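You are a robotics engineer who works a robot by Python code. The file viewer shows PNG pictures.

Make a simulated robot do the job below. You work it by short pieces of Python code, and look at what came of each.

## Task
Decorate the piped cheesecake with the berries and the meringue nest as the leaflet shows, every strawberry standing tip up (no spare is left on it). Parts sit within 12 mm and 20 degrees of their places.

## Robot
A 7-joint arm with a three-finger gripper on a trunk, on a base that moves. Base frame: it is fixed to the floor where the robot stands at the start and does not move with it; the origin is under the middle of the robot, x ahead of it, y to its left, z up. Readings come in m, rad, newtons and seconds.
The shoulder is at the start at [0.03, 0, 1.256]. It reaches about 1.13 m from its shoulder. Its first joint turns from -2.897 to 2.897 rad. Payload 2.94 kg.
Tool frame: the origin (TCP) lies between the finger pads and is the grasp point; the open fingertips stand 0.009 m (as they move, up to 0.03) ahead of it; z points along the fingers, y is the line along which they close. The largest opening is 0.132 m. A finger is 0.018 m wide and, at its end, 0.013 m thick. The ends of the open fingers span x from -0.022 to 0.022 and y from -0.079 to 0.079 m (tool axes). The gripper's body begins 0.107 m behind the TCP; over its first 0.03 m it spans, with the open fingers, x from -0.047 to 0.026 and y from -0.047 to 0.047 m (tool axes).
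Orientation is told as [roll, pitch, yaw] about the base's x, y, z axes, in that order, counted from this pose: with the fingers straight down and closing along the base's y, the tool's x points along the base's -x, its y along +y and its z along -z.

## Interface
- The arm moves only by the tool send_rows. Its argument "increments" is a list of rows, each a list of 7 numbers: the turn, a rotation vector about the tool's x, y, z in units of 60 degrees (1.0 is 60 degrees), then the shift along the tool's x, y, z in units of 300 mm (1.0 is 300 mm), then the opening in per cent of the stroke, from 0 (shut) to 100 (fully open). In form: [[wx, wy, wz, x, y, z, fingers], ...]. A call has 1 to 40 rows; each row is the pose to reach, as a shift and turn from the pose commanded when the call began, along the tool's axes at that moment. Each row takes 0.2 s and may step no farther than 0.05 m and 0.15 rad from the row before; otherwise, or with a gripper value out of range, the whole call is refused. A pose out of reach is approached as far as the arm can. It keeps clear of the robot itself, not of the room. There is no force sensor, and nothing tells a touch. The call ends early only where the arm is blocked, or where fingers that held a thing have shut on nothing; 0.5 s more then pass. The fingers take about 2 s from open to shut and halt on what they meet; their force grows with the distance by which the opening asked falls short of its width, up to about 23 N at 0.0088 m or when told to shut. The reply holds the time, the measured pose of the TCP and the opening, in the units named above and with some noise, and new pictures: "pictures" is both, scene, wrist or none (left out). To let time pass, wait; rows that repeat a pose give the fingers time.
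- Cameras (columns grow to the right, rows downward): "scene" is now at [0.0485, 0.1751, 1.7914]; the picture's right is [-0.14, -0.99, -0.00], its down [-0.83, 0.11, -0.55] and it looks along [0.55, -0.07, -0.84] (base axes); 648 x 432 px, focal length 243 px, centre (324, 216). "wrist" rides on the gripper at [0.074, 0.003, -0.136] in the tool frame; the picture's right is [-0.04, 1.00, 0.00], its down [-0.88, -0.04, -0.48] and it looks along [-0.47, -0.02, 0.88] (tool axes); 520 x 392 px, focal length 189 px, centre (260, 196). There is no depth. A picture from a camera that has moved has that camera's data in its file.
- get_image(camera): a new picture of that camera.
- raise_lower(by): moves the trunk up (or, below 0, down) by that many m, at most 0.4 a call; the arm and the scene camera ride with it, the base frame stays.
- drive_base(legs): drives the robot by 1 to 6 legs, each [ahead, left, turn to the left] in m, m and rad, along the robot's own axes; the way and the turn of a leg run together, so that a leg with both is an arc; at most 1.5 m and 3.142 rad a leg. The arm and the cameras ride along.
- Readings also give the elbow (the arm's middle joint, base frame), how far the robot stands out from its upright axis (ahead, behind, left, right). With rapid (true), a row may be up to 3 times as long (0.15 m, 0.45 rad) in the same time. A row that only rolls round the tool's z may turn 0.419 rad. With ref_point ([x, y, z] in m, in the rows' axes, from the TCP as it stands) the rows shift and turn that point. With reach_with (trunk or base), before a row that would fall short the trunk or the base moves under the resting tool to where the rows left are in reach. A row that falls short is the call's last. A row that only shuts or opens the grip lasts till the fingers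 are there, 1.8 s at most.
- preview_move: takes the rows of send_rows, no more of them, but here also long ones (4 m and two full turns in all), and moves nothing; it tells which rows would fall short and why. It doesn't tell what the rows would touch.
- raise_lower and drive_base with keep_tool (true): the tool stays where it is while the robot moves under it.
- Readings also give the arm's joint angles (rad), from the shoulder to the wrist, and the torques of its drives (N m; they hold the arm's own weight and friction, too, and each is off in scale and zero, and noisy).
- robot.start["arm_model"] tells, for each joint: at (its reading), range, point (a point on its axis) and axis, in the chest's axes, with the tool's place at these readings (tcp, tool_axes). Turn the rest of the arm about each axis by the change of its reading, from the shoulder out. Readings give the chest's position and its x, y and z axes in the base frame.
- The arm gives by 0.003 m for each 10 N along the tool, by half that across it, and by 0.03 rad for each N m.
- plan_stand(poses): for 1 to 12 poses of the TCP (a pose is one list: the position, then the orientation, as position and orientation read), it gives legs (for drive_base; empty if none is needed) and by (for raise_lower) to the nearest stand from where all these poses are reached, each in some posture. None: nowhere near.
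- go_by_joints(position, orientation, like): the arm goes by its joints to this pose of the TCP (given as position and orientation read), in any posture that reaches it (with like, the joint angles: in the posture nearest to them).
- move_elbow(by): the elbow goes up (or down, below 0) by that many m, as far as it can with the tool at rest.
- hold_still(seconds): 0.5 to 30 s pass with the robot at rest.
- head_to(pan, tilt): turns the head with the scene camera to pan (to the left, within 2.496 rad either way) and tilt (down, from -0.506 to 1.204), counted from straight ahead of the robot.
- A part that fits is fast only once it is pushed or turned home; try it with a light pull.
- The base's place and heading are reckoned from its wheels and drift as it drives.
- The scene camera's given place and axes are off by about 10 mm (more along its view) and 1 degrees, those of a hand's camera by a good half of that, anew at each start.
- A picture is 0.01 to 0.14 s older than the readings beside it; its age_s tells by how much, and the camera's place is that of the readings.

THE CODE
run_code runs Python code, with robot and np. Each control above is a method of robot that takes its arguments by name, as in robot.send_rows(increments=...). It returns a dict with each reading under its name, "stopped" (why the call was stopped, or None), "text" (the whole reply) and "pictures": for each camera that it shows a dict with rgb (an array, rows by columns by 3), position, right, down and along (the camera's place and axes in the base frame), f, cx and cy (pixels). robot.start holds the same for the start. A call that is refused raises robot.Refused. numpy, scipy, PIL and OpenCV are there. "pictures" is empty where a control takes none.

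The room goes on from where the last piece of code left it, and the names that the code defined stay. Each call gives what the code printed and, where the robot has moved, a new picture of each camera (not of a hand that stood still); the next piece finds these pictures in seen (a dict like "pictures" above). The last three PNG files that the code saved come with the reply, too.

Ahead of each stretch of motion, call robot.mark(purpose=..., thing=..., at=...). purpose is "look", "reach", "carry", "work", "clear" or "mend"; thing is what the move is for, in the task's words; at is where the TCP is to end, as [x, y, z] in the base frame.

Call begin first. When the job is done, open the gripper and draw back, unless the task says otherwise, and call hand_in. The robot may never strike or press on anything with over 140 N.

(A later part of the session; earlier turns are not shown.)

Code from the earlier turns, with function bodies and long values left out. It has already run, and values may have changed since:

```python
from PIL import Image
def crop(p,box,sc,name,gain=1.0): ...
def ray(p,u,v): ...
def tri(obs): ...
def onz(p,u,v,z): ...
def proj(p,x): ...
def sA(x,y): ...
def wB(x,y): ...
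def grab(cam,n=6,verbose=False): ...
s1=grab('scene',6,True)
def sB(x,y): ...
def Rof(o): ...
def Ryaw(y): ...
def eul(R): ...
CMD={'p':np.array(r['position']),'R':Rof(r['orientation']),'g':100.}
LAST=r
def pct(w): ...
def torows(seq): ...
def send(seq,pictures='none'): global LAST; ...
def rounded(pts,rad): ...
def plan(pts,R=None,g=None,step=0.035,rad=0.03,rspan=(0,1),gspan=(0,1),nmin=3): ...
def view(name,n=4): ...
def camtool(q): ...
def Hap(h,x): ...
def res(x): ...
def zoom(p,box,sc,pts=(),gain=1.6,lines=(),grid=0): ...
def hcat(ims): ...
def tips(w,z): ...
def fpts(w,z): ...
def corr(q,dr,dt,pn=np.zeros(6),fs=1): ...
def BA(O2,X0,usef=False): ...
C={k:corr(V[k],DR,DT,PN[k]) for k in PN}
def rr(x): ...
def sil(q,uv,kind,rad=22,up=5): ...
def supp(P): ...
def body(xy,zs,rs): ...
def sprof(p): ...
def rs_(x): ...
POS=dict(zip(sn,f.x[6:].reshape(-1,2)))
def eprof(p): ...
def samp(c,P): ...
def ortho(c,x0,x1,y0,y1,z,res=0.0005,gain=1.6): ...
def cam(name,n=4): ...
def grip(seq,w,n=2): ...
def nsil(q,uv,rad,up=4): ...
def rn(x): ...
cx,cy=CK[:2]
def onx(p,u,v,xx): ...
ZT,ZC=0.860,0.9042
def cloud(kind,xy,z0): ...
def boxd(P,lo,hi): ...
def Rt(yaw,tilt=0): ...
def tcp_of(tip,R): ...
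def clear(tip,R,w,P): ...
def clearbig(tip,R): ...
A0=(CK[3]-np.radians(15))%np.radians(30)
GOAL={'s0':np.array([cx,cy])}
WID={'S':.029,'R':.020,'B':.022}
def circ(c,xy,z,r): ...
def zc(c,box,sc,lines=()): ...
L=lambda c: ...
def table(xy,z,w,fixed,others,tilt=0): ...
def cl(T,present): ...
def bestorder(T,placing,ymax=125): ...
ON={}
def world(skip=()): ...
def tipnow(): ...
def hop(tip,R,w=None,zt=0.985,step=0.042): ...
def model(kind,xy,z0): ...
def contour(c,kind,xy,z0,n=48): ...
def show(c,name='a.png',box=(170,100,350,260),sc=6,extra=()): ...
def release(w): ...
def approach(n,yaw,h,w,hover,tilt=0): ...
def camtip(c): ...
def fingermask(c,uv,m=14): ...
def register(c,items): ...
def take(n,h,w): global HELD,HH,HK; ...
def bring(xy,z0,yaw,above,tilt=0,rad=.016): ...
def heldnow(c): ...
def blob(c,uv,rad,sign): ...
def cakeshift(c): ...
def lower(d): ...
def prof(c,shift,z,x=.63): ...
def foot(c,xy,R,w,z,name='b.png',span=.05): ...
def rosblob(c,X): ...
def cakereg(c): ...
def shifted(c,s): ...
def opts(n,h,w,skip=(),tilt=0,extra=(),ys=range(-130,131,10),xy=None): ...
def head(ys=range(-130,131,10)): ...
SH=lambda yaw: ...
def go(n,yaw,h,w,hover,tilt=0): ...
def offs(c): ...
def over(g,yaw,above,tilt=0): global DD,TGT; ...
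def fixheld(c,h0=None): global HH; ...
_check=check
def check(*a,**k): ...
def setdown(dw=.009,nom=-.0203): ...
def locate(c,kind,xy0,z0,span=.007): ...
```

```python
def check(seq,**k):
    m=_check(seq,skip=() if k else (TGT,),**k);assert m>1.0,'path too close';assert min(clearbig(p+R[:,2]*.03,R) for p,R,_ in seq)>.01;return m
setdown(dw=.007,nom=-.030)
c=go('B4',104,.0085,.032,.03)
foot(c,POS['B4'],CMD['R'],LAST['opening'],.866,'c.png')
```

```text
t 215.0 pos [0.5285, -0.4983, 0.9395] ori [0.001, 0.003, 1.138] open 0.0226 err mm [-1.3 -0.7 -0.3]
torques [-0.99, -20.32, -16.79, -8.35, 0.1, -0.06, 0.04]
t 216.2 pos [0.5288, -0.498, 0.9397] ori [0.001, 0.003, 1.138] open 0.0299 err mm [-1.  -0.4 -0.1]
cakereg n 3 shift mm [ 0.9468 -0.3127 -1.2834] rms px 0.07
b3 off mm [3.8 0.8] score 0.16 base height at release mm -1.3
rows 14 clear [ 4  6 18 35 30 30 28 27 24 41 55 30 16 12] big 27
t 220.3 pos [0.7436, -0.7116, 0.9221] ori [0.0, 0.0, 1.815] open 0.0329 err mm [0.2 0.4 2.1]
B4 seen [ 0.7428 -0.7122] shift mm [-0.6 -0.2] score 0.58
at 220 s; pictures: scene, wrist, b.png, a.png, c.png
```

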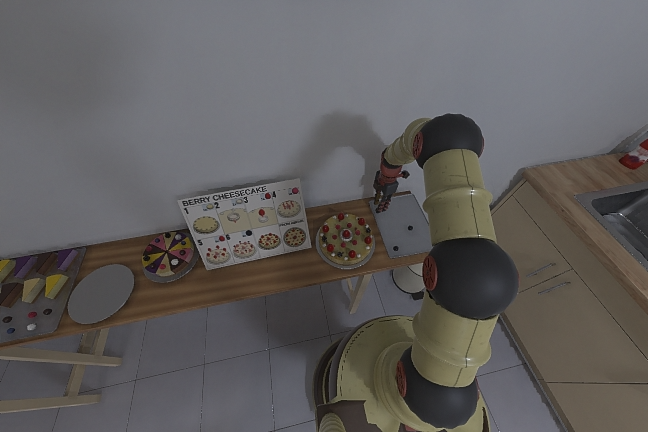

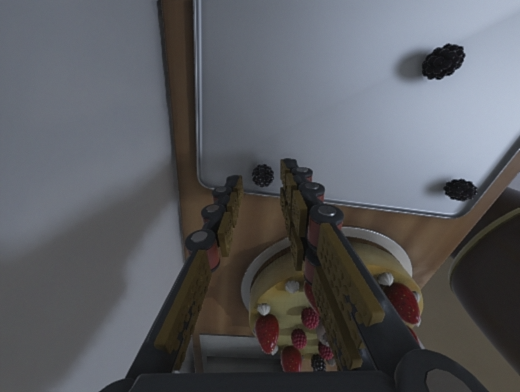

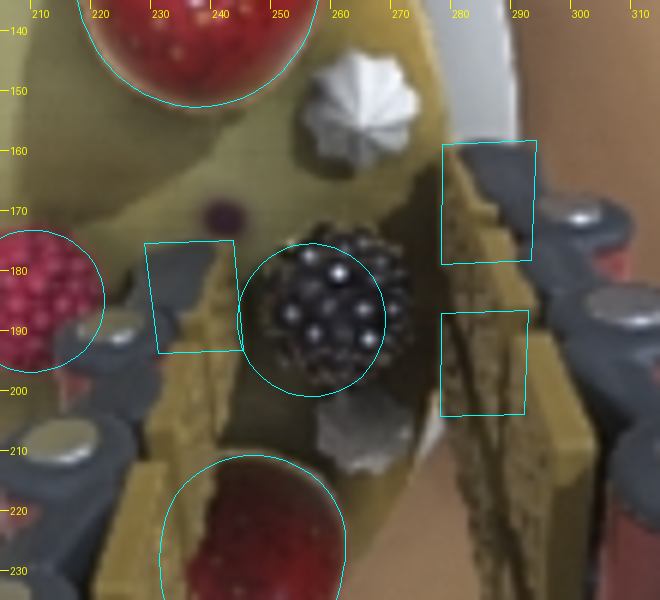

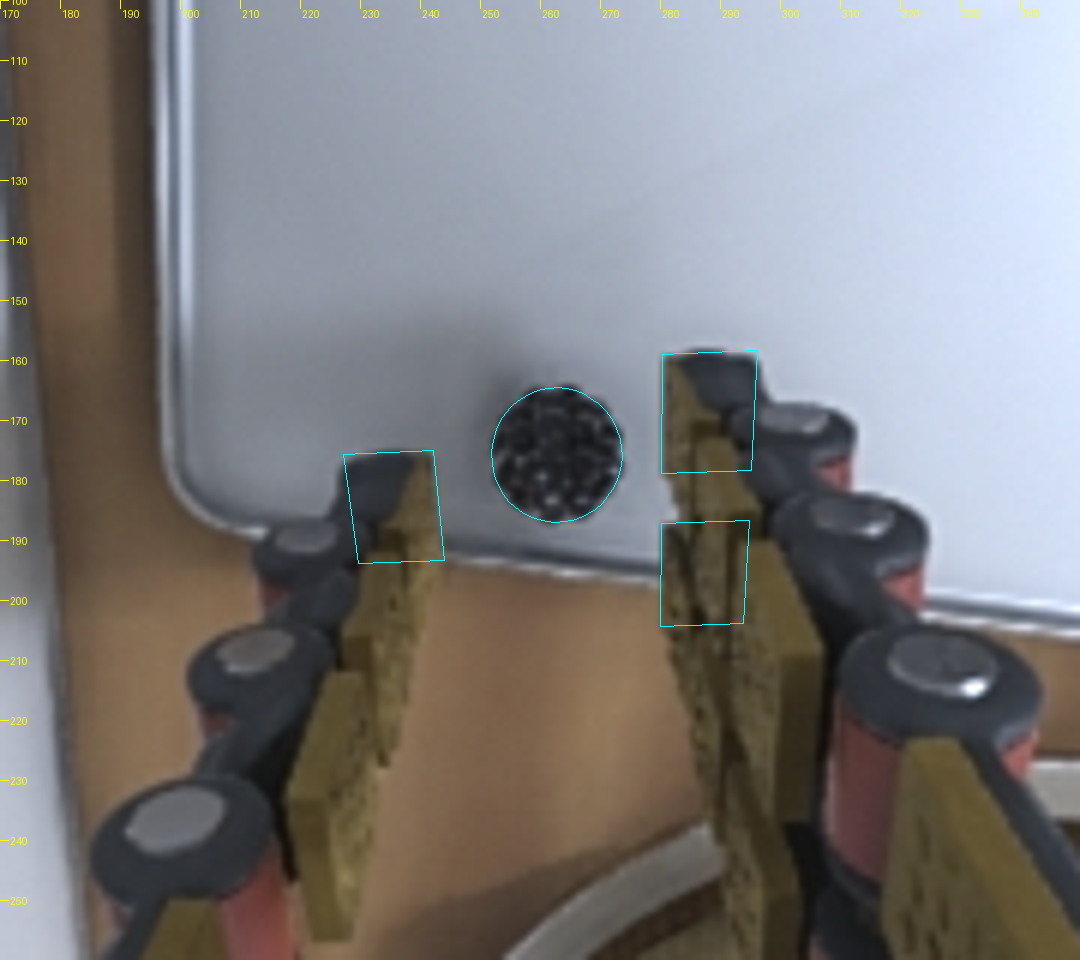

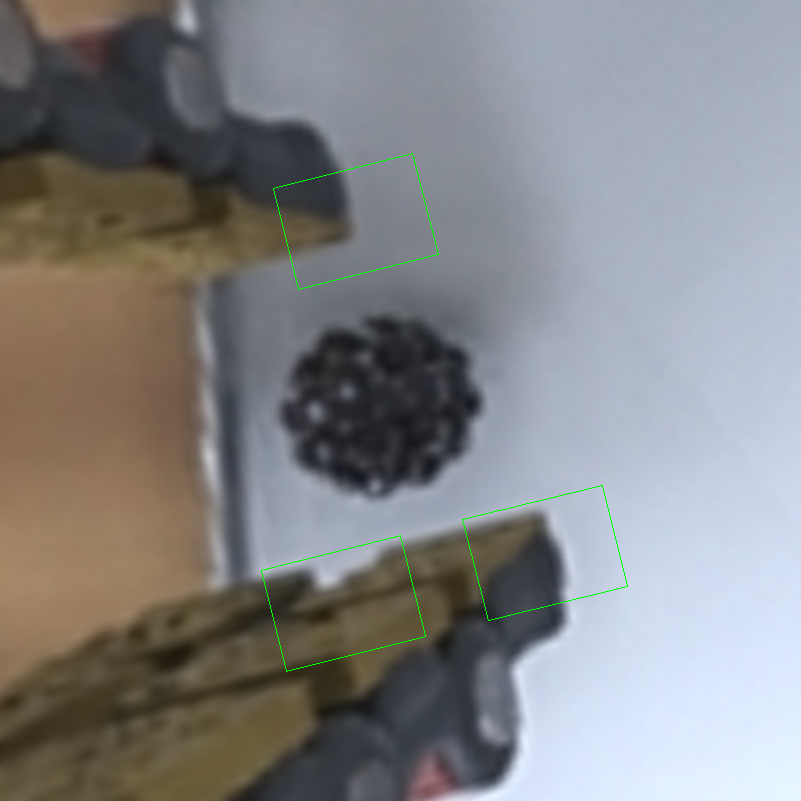

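```python
ON['b3']=('B',GOAL['b3'],ZC);ON['b2']=('B',GOAL['b2'],ZC)
take('B4',.0088,.018);fixheld(C['gB4'])
assert .02<LAST['opening']<.025
c=over('b6',65,.03)
```

```text
t 222.1 pos [0.7414, -0.7127, 0.8967] ori [0.001, 0.0, 1.815] open 0.022 err mm [-0.9 -0.6 -0.9]
torques [-0.76, -33.9, -20.8, -11.11, 0.01, -0.07, 0.05]
base of berry from the tips (tool, mm) [-1.5955  0.5388  8.7988] score 0.22 tip z 0.8680048398969937
HH mm [-1.2042  0.6386  6.9521] 0.21
rows 10 clear [ 3 11 30 60 69 42 37 28 16 13] big 28
t 225.3 pos [0.6942, -0.5834, 0.9723] ori [-0.002, -0.004, 1.136] open 0.022 err mm [ 0.3 -1.9  1.1]
torques [-0.17, -29.39, -20.75, -10.77, 0.01, 0.01, 0.08]
cakereg n 5 shift mm [ 0.1661  0.7217 -0.7333] rms px 0.43
held berry base [ 0.6954 -0.5823  0.9352] slip mm [ 0.4 -0.6] score 0.58
to go mm [ -1.5308   2.1433 -31.0355] finger clearance when open 5.7
at 225 s; pictures: scene, wrist, a.png
```

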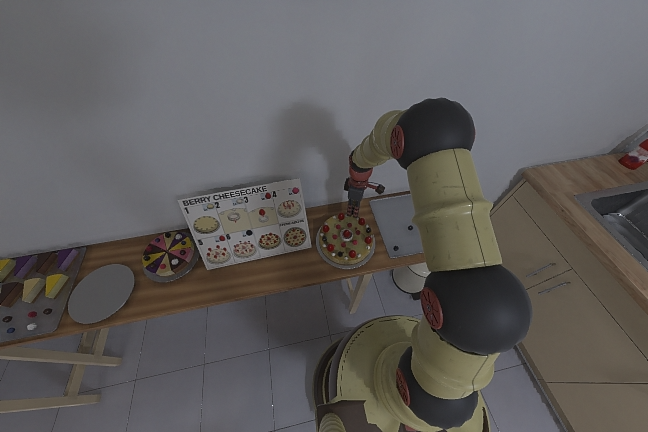

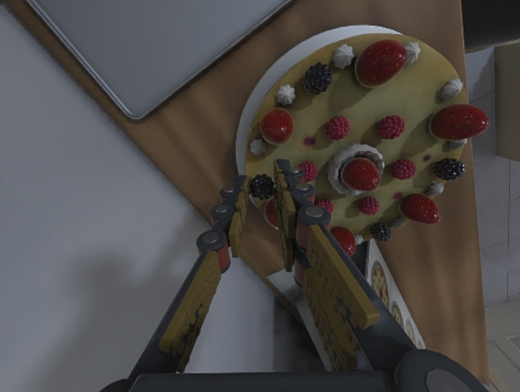

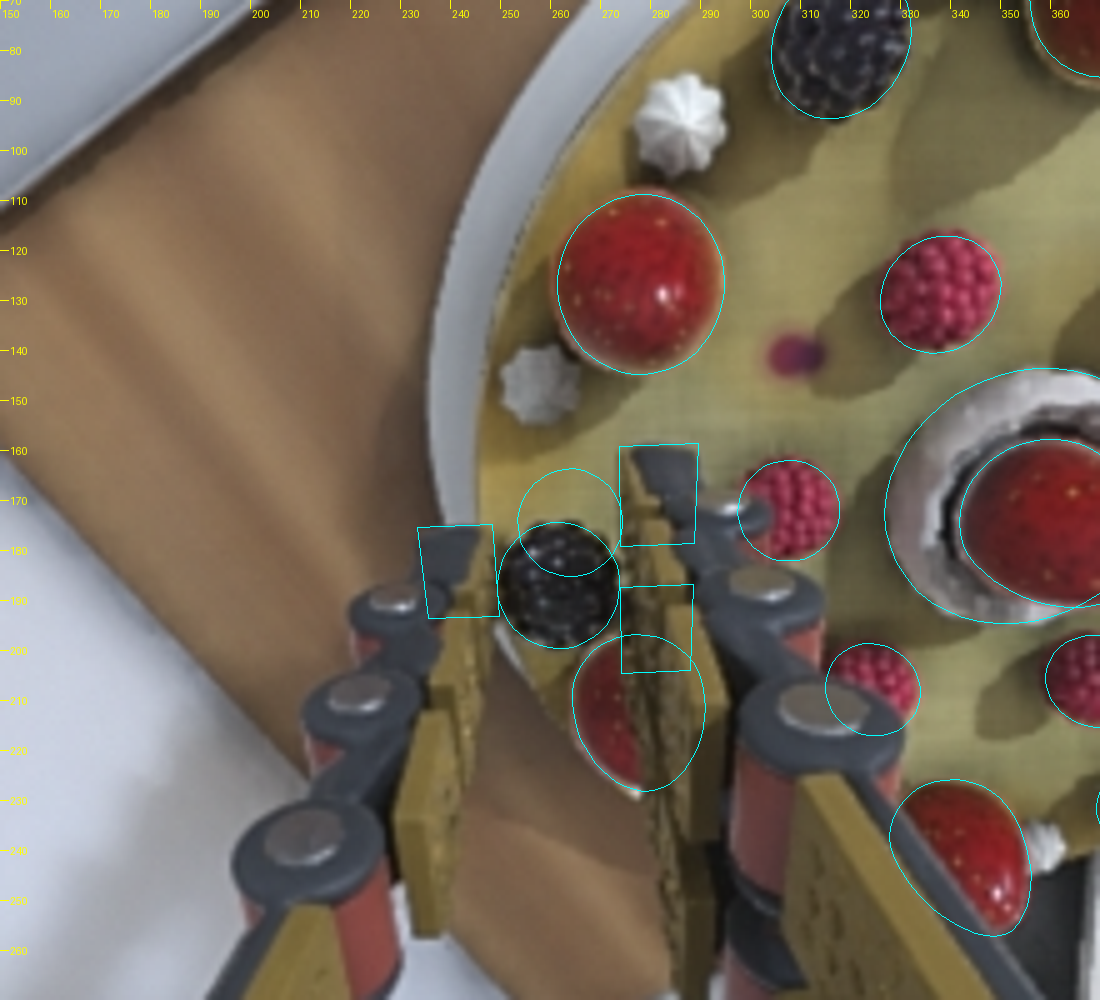

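```python
DD[:2]=[-.0008,.0016]
setdown(dw=.007,nom=-.030);ON['b6']=('B',GOAL['b6'],ZC)
c=go('B1',93,.009,.032,.03)
take('B1',.009,.018);fixheld(C['gB1'])
assert .02<LAST['opening']<.025
c=over('b4',125,.03)
```

```text
t 226.6 pos [0.6938, -0.5795, 0.9421] ori [0.0, -0.004, 1.136] open 0.022 err mm [0.7 0.4 1.5]
torques [-0.89, -30.35, -19.77, -10.59, 0.05, -0.11, -0.04]
t 227.6 pos [0.6934, -0.5795, 0.9419] ori [0.0, -0.002, 1.136] open 0.0292 err mm [0.3 0.4 1.3]
cakereg n 5 shift mm [ 0.2983 -0.2491 -0.2978] rms px 0.49
b6 off mm [ 5.2 -0.4] score 0.16 base height at release mm 0.4
rows 12 clear [ 5  6 15 27 34 36 34 50 59 32 16 12] big 56
t 231.1 pos [0.5447, -0.7348, 0.9183] ori [-0.001, 0.0, 1.624] open 0.0323 err mm [-0.3  2.1 -1.7]
B1 seen [ 0.5456 -0.7367] shift mm [0.6 0.2] score 0.49
t 233.0 pos [0.5424, -0.7373, 0.899] ori [0.0, -0.002, 1.624] open 0.0219 err mm [-1.5 -0.5 -1. ]
torques [-0.78, -23.83, -17.44, -8.07, 0.06, -0.04, 0.03]
base of berry from the tips (tool, mm) [-1.626   0.4463  8.9976] score 0.3 tip z 0.8695209768258649
HH mm [-1.2257  0.4671  8.8586] 0.3
rows 9 clear [11 20 43 71 43 34 32 26 22] big 173
t 236.1 pos [0.5373, -0.5925, 0.9721] ori [0.002, 0.002, 2.179] open 0.0219 err mm [ 0.4  0.3 -1. ]
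torques [-0.75, -20.27, -17.11, -9.01, 0.07, -0.07, -0.03]
cakereg n 4 shift mm [ 0.7822  0.8177 -0.6607] rms px 0.44
held berry base [ 0.5366 -0.5928  0.9344] slip mm [0.6 0. ] score 0.61
to go mm [ -0.7885   0.73   -30.2279] finger clearance when open 4.5
at 236 s; pictures: scene, wrist, b.png, a.png
```

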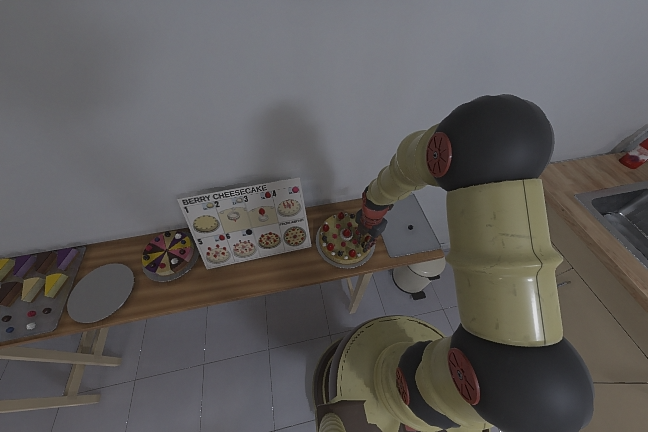

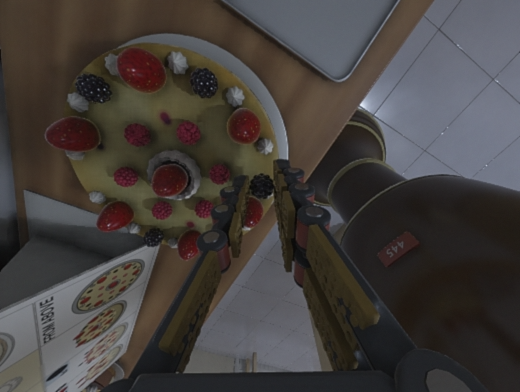

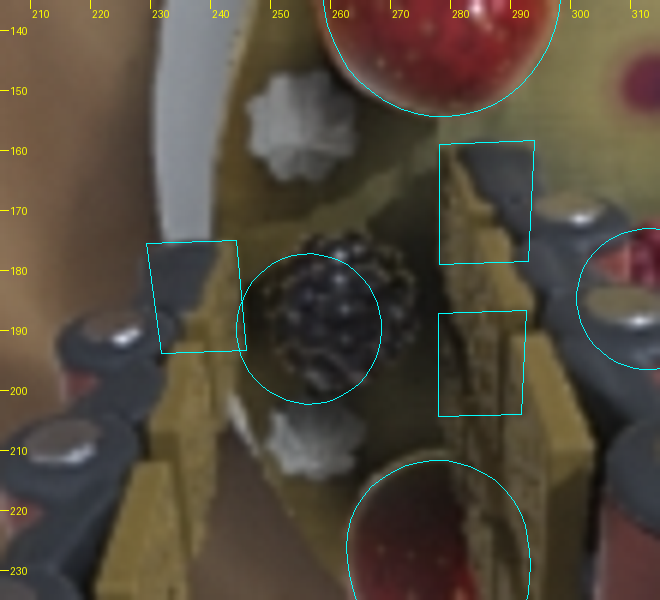

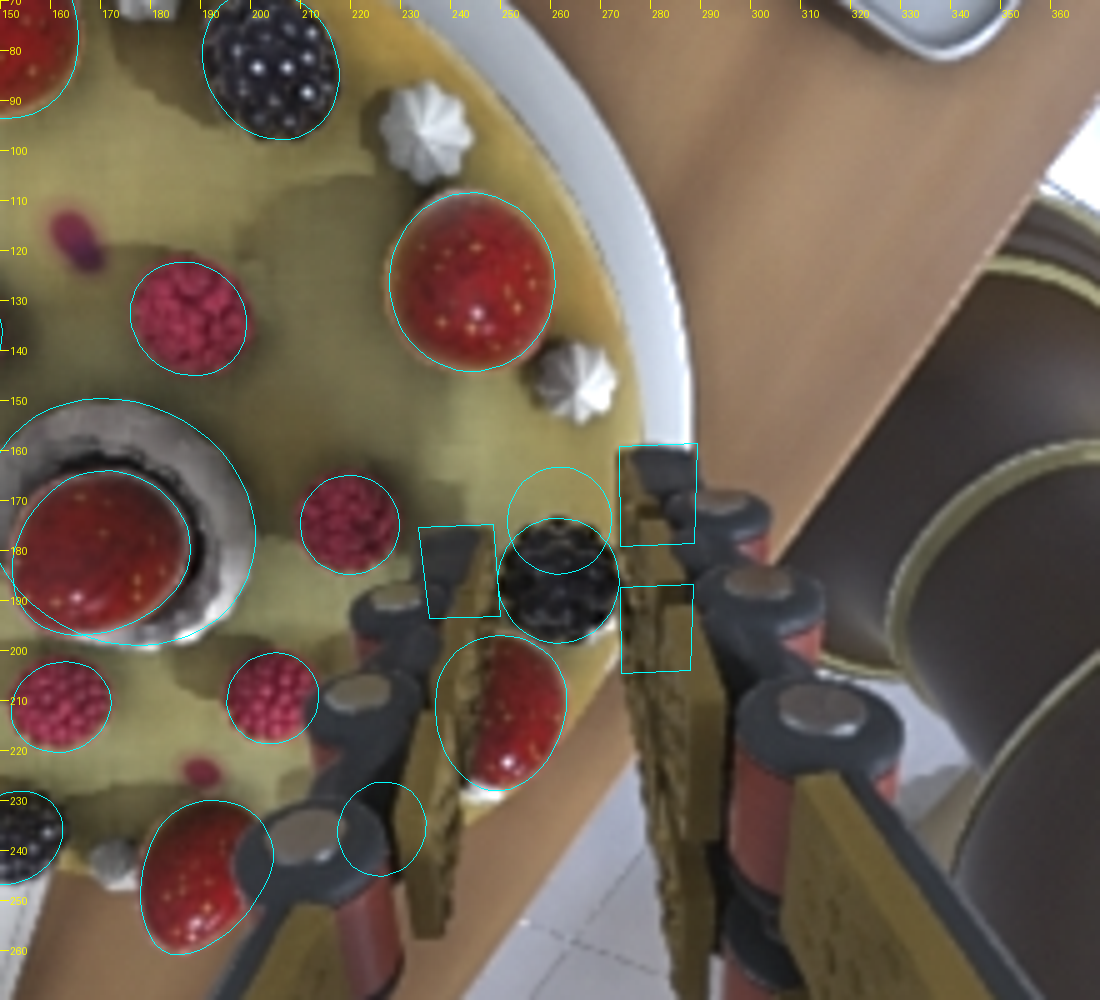

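```python
setdown(dw=.007,nom=-.030);ON['b4']=('B',GOAL['b4'],ZC)
c=go('B3',125,.0085,.036,.03)
take('B3',.0085,.018);fixheld(C['gB3'])
assert .02<LAST['opening']<.025
c=over('b1',125,.03)
```

```text
t 237.4 pos [0.5366, -0.5922, 0.9433] ori [0.002, 0.002, 2.179] open 0.0219 err mm [ 0.5 -0.1  0.4]
torques [-0.17, -21.35, -17.12, -8.56, 0.05, -0.06, 0.02]
t 238.2 pos [0.5363, -0.5922, 0.9432] ori [0.002, 0.002, 2.179] open 0.0291 err mm [ 0.2 -0.1  0.3]
cakereg n 5 shift mm [0.9339 1.5415 0.335 ] rms px 0.62
b4 off mm [-3.4 -0.4] score 0.16 base height at release mm -0.2
rows 13 clear [ 5  7 21 34 35 39 63 92 79 57 31 17 13] big 118
t 242.0 pos [0.6295, -0.8273, 0.9199] ori [-0.004, -0.003, 2.179] open 0.034 err mm [-2.  -0.6 -0.1]
B3 seen [ 0.6307 -0.8259] shift mm [-0.8  0.8] score 0.63
t 244.4 pos [0.6313, -0.8247, 0.8988] ori [-0.002, -0.006, 2.179] open 0.0223 err mm [ 0.4 -0.1  0.5]
torques [-0.64, -30.0, -19.91, -10.06, -0.01, -0.01, 0.03]
base of berry from the tips (tool, mm) [0.044  0.1348 8.5003] score 0.36 tip z 0.86835158621674
HH mm [0.3203 0.084  8.1749] 0.36
rows 15 clear [30 30 30 30 30 30 66 37 22 23 30 29 26 17 14] big 33
t 248.5 pos [0.6866, -0.4869, 0.9723] ori [0.0, -0.006, 2.179] open 0.0223 err mm [-0.3  1.7 -0.1]
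torques [-1.36, -29.13, -20.33, -11.17, -0.04, 0.0, 0.13]
cakereg n 3 shift mm [-0.0761  0.3838  1.1238] rms px 0.73
held berry base [ 0.6876 -0.4887  0.9341] slip mm [0.2 0.2] score 0.44
to go mm [ -0.6375  -0.2234 -29.91  ] finger clearance when open 3.6
at 248 s; pictures: scene, wrist, b.png, a.png
```

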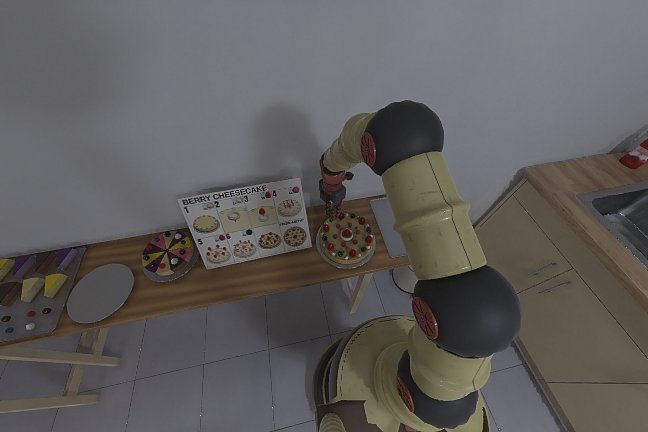

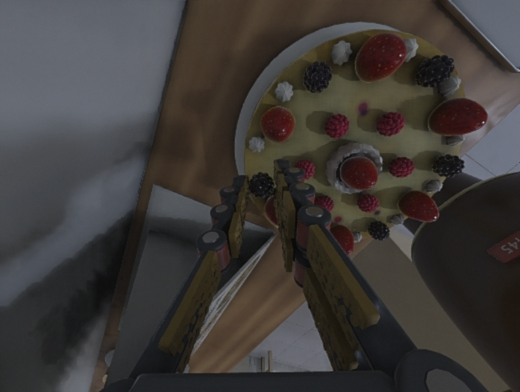

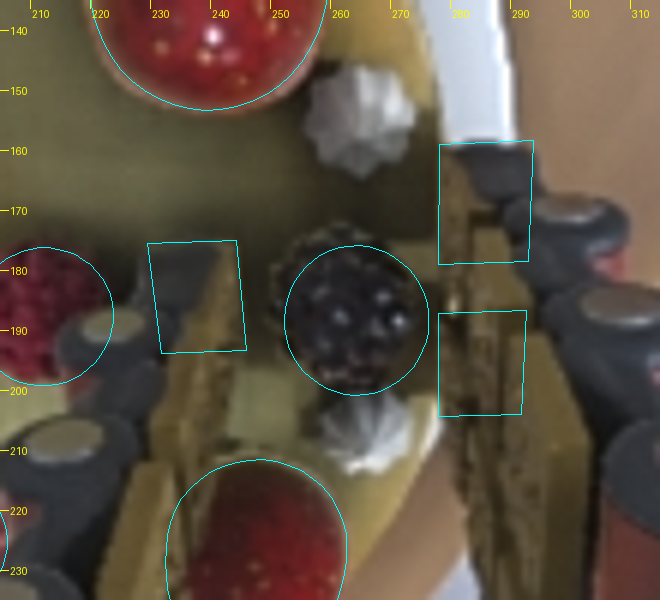

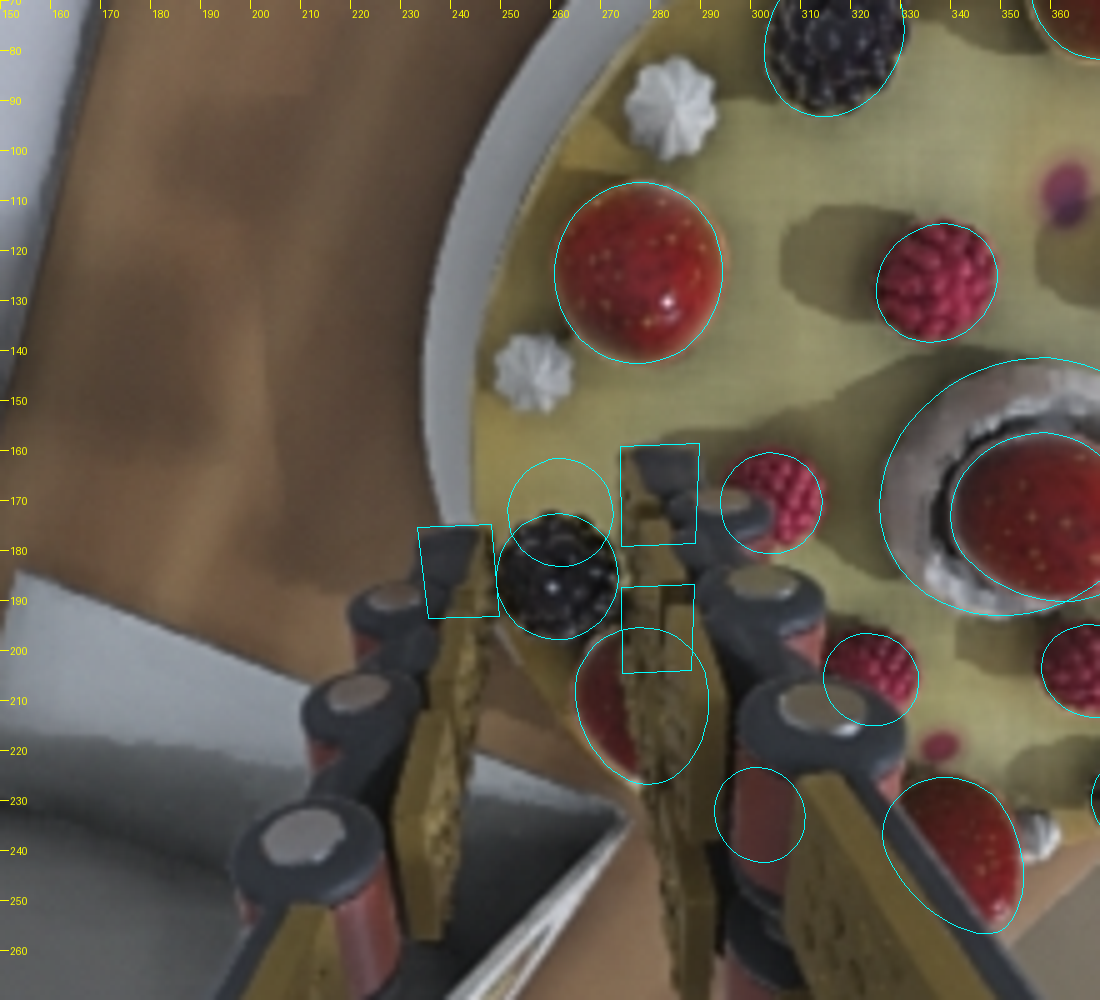

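```python
DD[:2]=[.0003,0]
setdown(dw=.007,nom=-.030);ON['b1']=('B',GOAL['b1'],ZC)
p=CMD['p'];end=[0.60,-0.56,1.12]
seq=plan([[p[0],p[1],1.04],end],g=100,step=.035,rad=.04,gspan=(.5,1));check(seq)
robot.mark(purpose="clear",thing="cheesecake",at=end)
r=send(seq);c=cam('final',10);s=cakereg(c);c=shifted(c,s) if s is not None else c
IDEAL={'s0':np.array([cx,cy])}
for i in range(6):
    for pre,rad,off in [('s',.0885,0),('b',.0893,30),('r',.0482,30)]:
        a=A0+np.radians(60*i+off);IDEAL[pre+str(i+1)]=np.array([cx+rad*np.cos(a),cy+rad*np.sin(a)])
for n in sorted(IDEAL):
    k,xy,z0=ON[n];xy,sc=locate(c,k,xy,z0,.006);ON[n]=(k,xy,z0);print(n,'off mm',round(np.linalg.norm(xy-IDEAL[n])*1000,1),'score',round(sc,2))
u=proj(c,[cx,cy,ZC]).astype(int);box=(u[0]-80,u[1]-80,u[0]+80,u[1]+75)
show(c,'a.png',box=box,sc=6);zoom(c,box,6,gain=1.7).save('c.png')
```

```text
t 249.9 pos [0.686, -0.4888, 0.9433] ori [-0.004, 0.003, 2.181] open 0.0223 err mm [-1.2 -0.2  0.9]
torques [-0.84, -29.86, -20.51, -10.69, 0.1, -0.15, 0.15]
t 251.1 pos [0.6861, -0.4885, 0.9435] ori [-0.002, 0.003, 2.181] open 0.0297 err mm [-1.1  0.1  1.1]
cakereg n 4 shift mm [ 0.3413 -0.3769  0.5888] rms px 0.9
b1 off mm [3.4 3.6] score 0.15 base height at release mm 0.5
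rows 10 clear [  4   6  15  36  63  82  98 123 142 144] big 32
t 253.6 pos [0.5989, -0.5592, 1.1213] ori [0.003, 0.002, 2.177] open 0.1297 err mm [-1.1  0.8  1.3]
cakereg: too few
b1 off mm 3.6 score 0.63
b2 off mm 2.0 score 0.49
b3 off mm 2.6 score 0.64
b4 off mm 1.8 score 0.61
b5 off mm 2.6 score 0.7
b6 off mm 1.8 score 0.54
r1 off mm 1.4 score 0.63
r2 off mm 0.6 score 0.65
r3 off mm 0.2 score 0.61
r4 off mm 1.5 score 0.63
r5 off mm 0.7 score 0.65
r6 off mm 1.0 score 0.68
s0 off mm 2.4 score 0.65
s1 off mm 1.0 score 0.73
s2 off mm 2.2 score 0.66
s3 off mm 2.5 score 0.61
s4 off mm 0.6 score 0.65
s5 off mm 0.4 score 0.64
s6 off mm 0.9 score 0.61
at 254 s; pictures: scene, wrist, b.png, a.png, c.png
```

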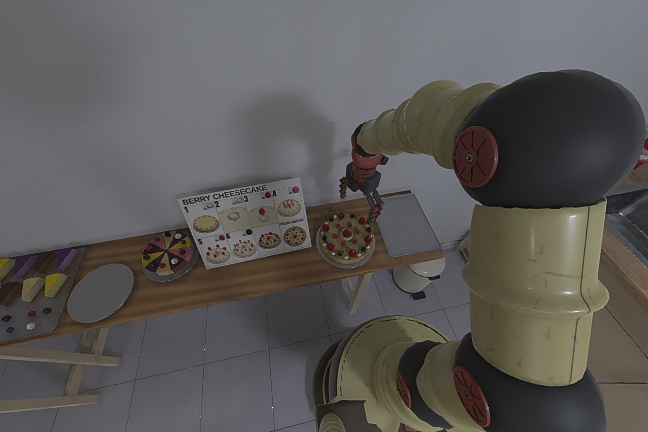

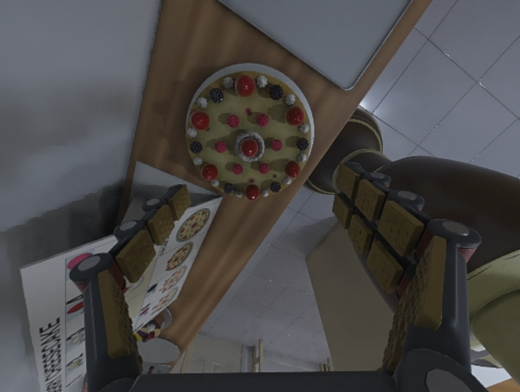

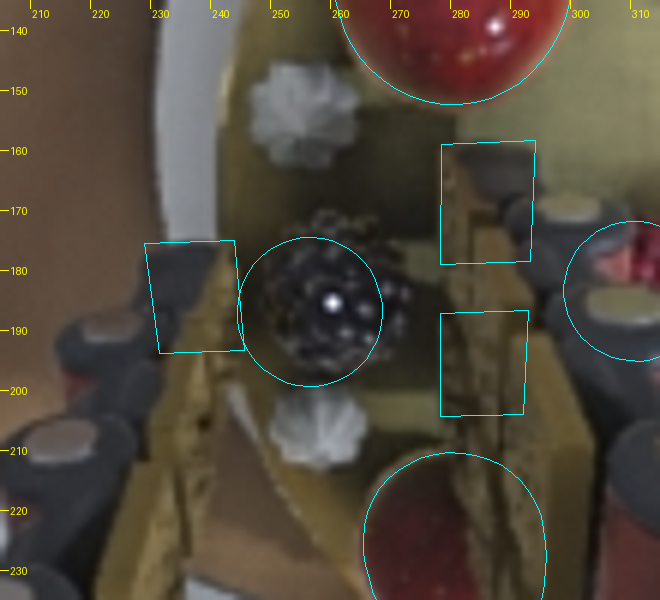

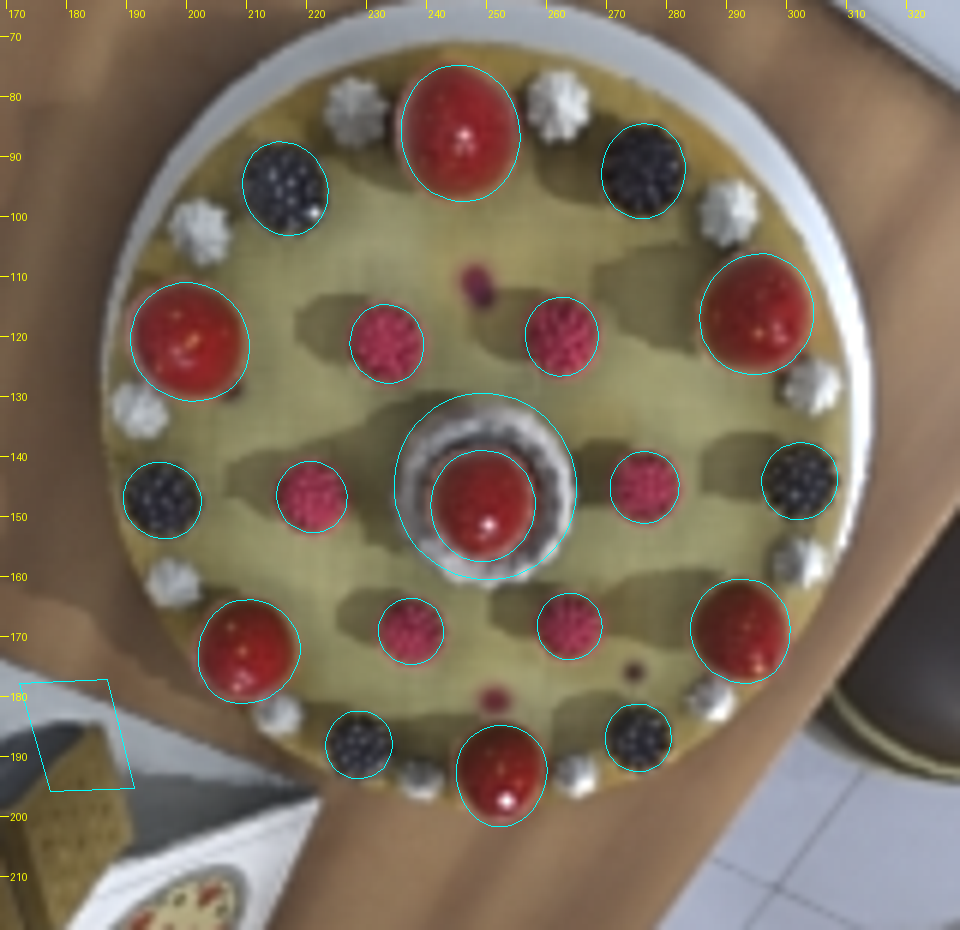

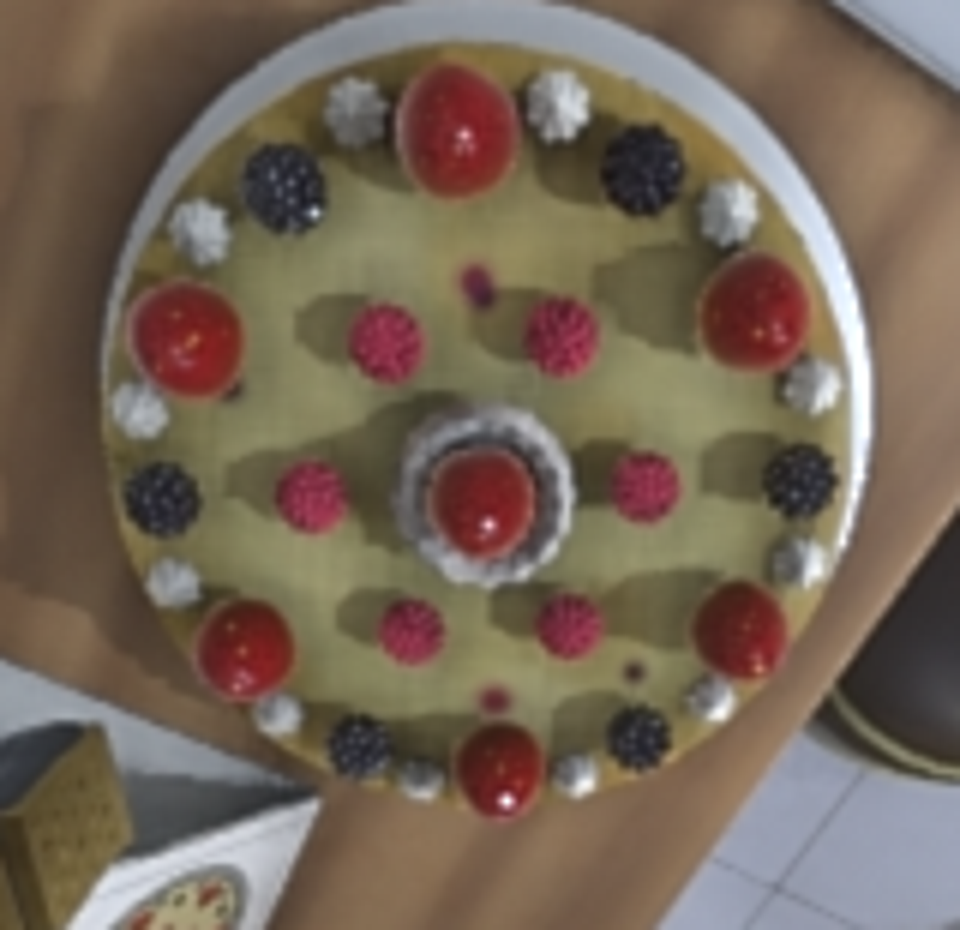

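```python
s2=grab('scene',8)
A,B=zoom(s1,(130,170,450,290),4.5),zoom(s2,(130,170,450,290),4.5)
W=Image.new('RGB',(A.width,A.height*2));W.paste(A,(0,0));W.paste(B,(0,A.height));W.save('a.png')
```

```text
at 254 s; pictures: a.png
```

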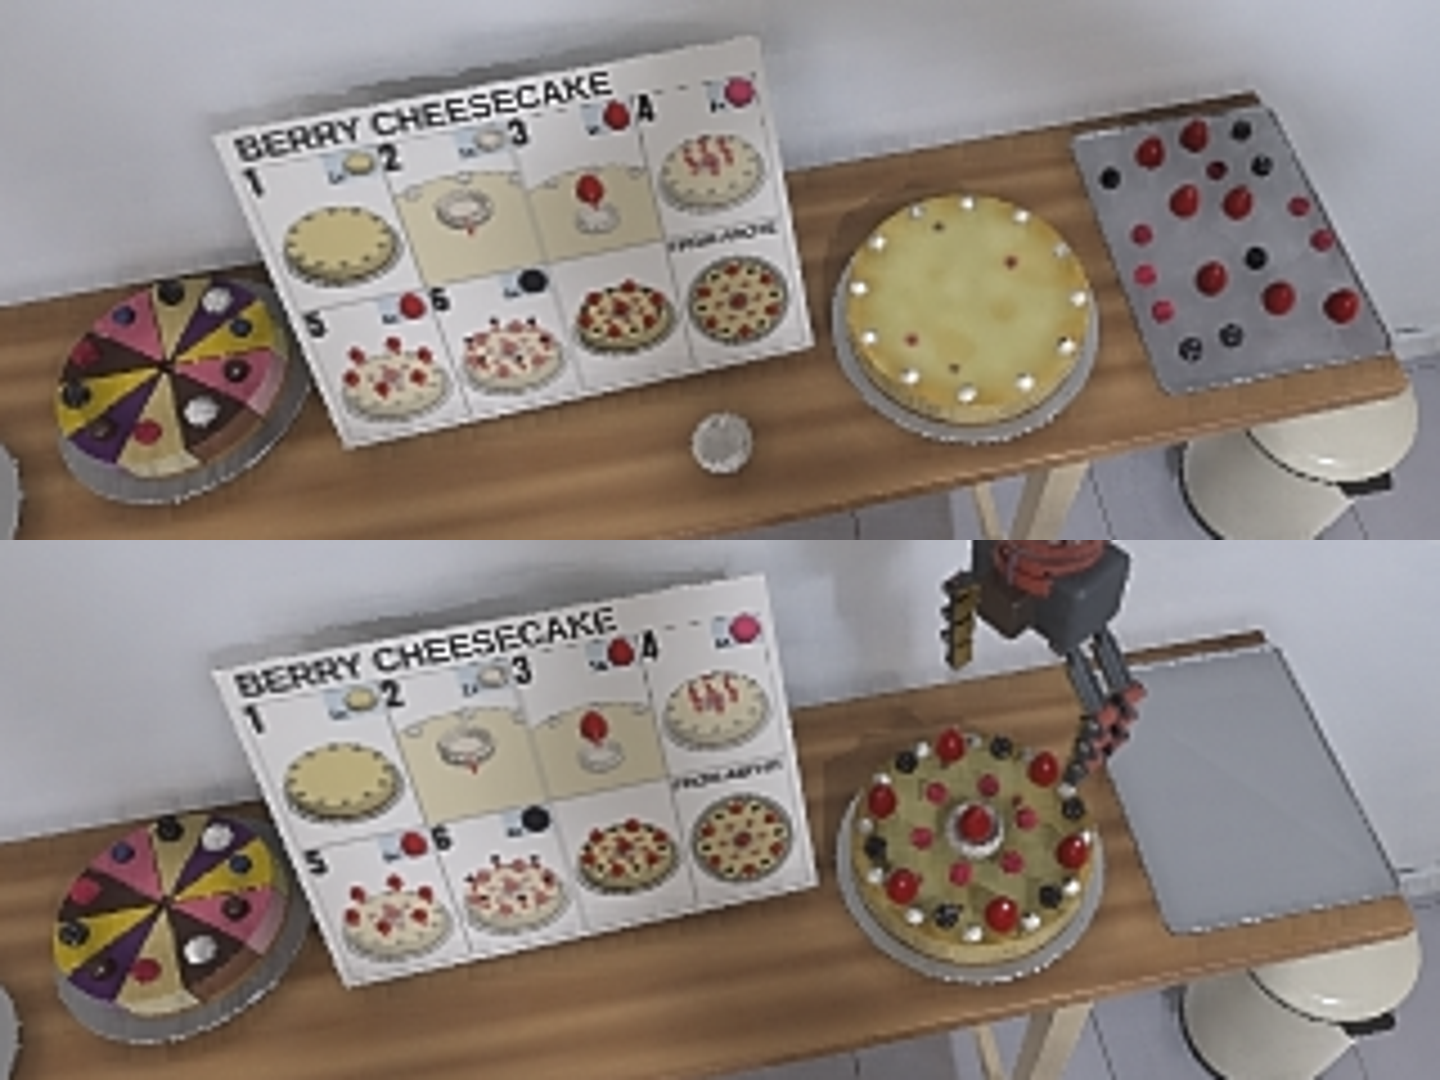

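Request:
hand_in()

```text
Handed in.
```

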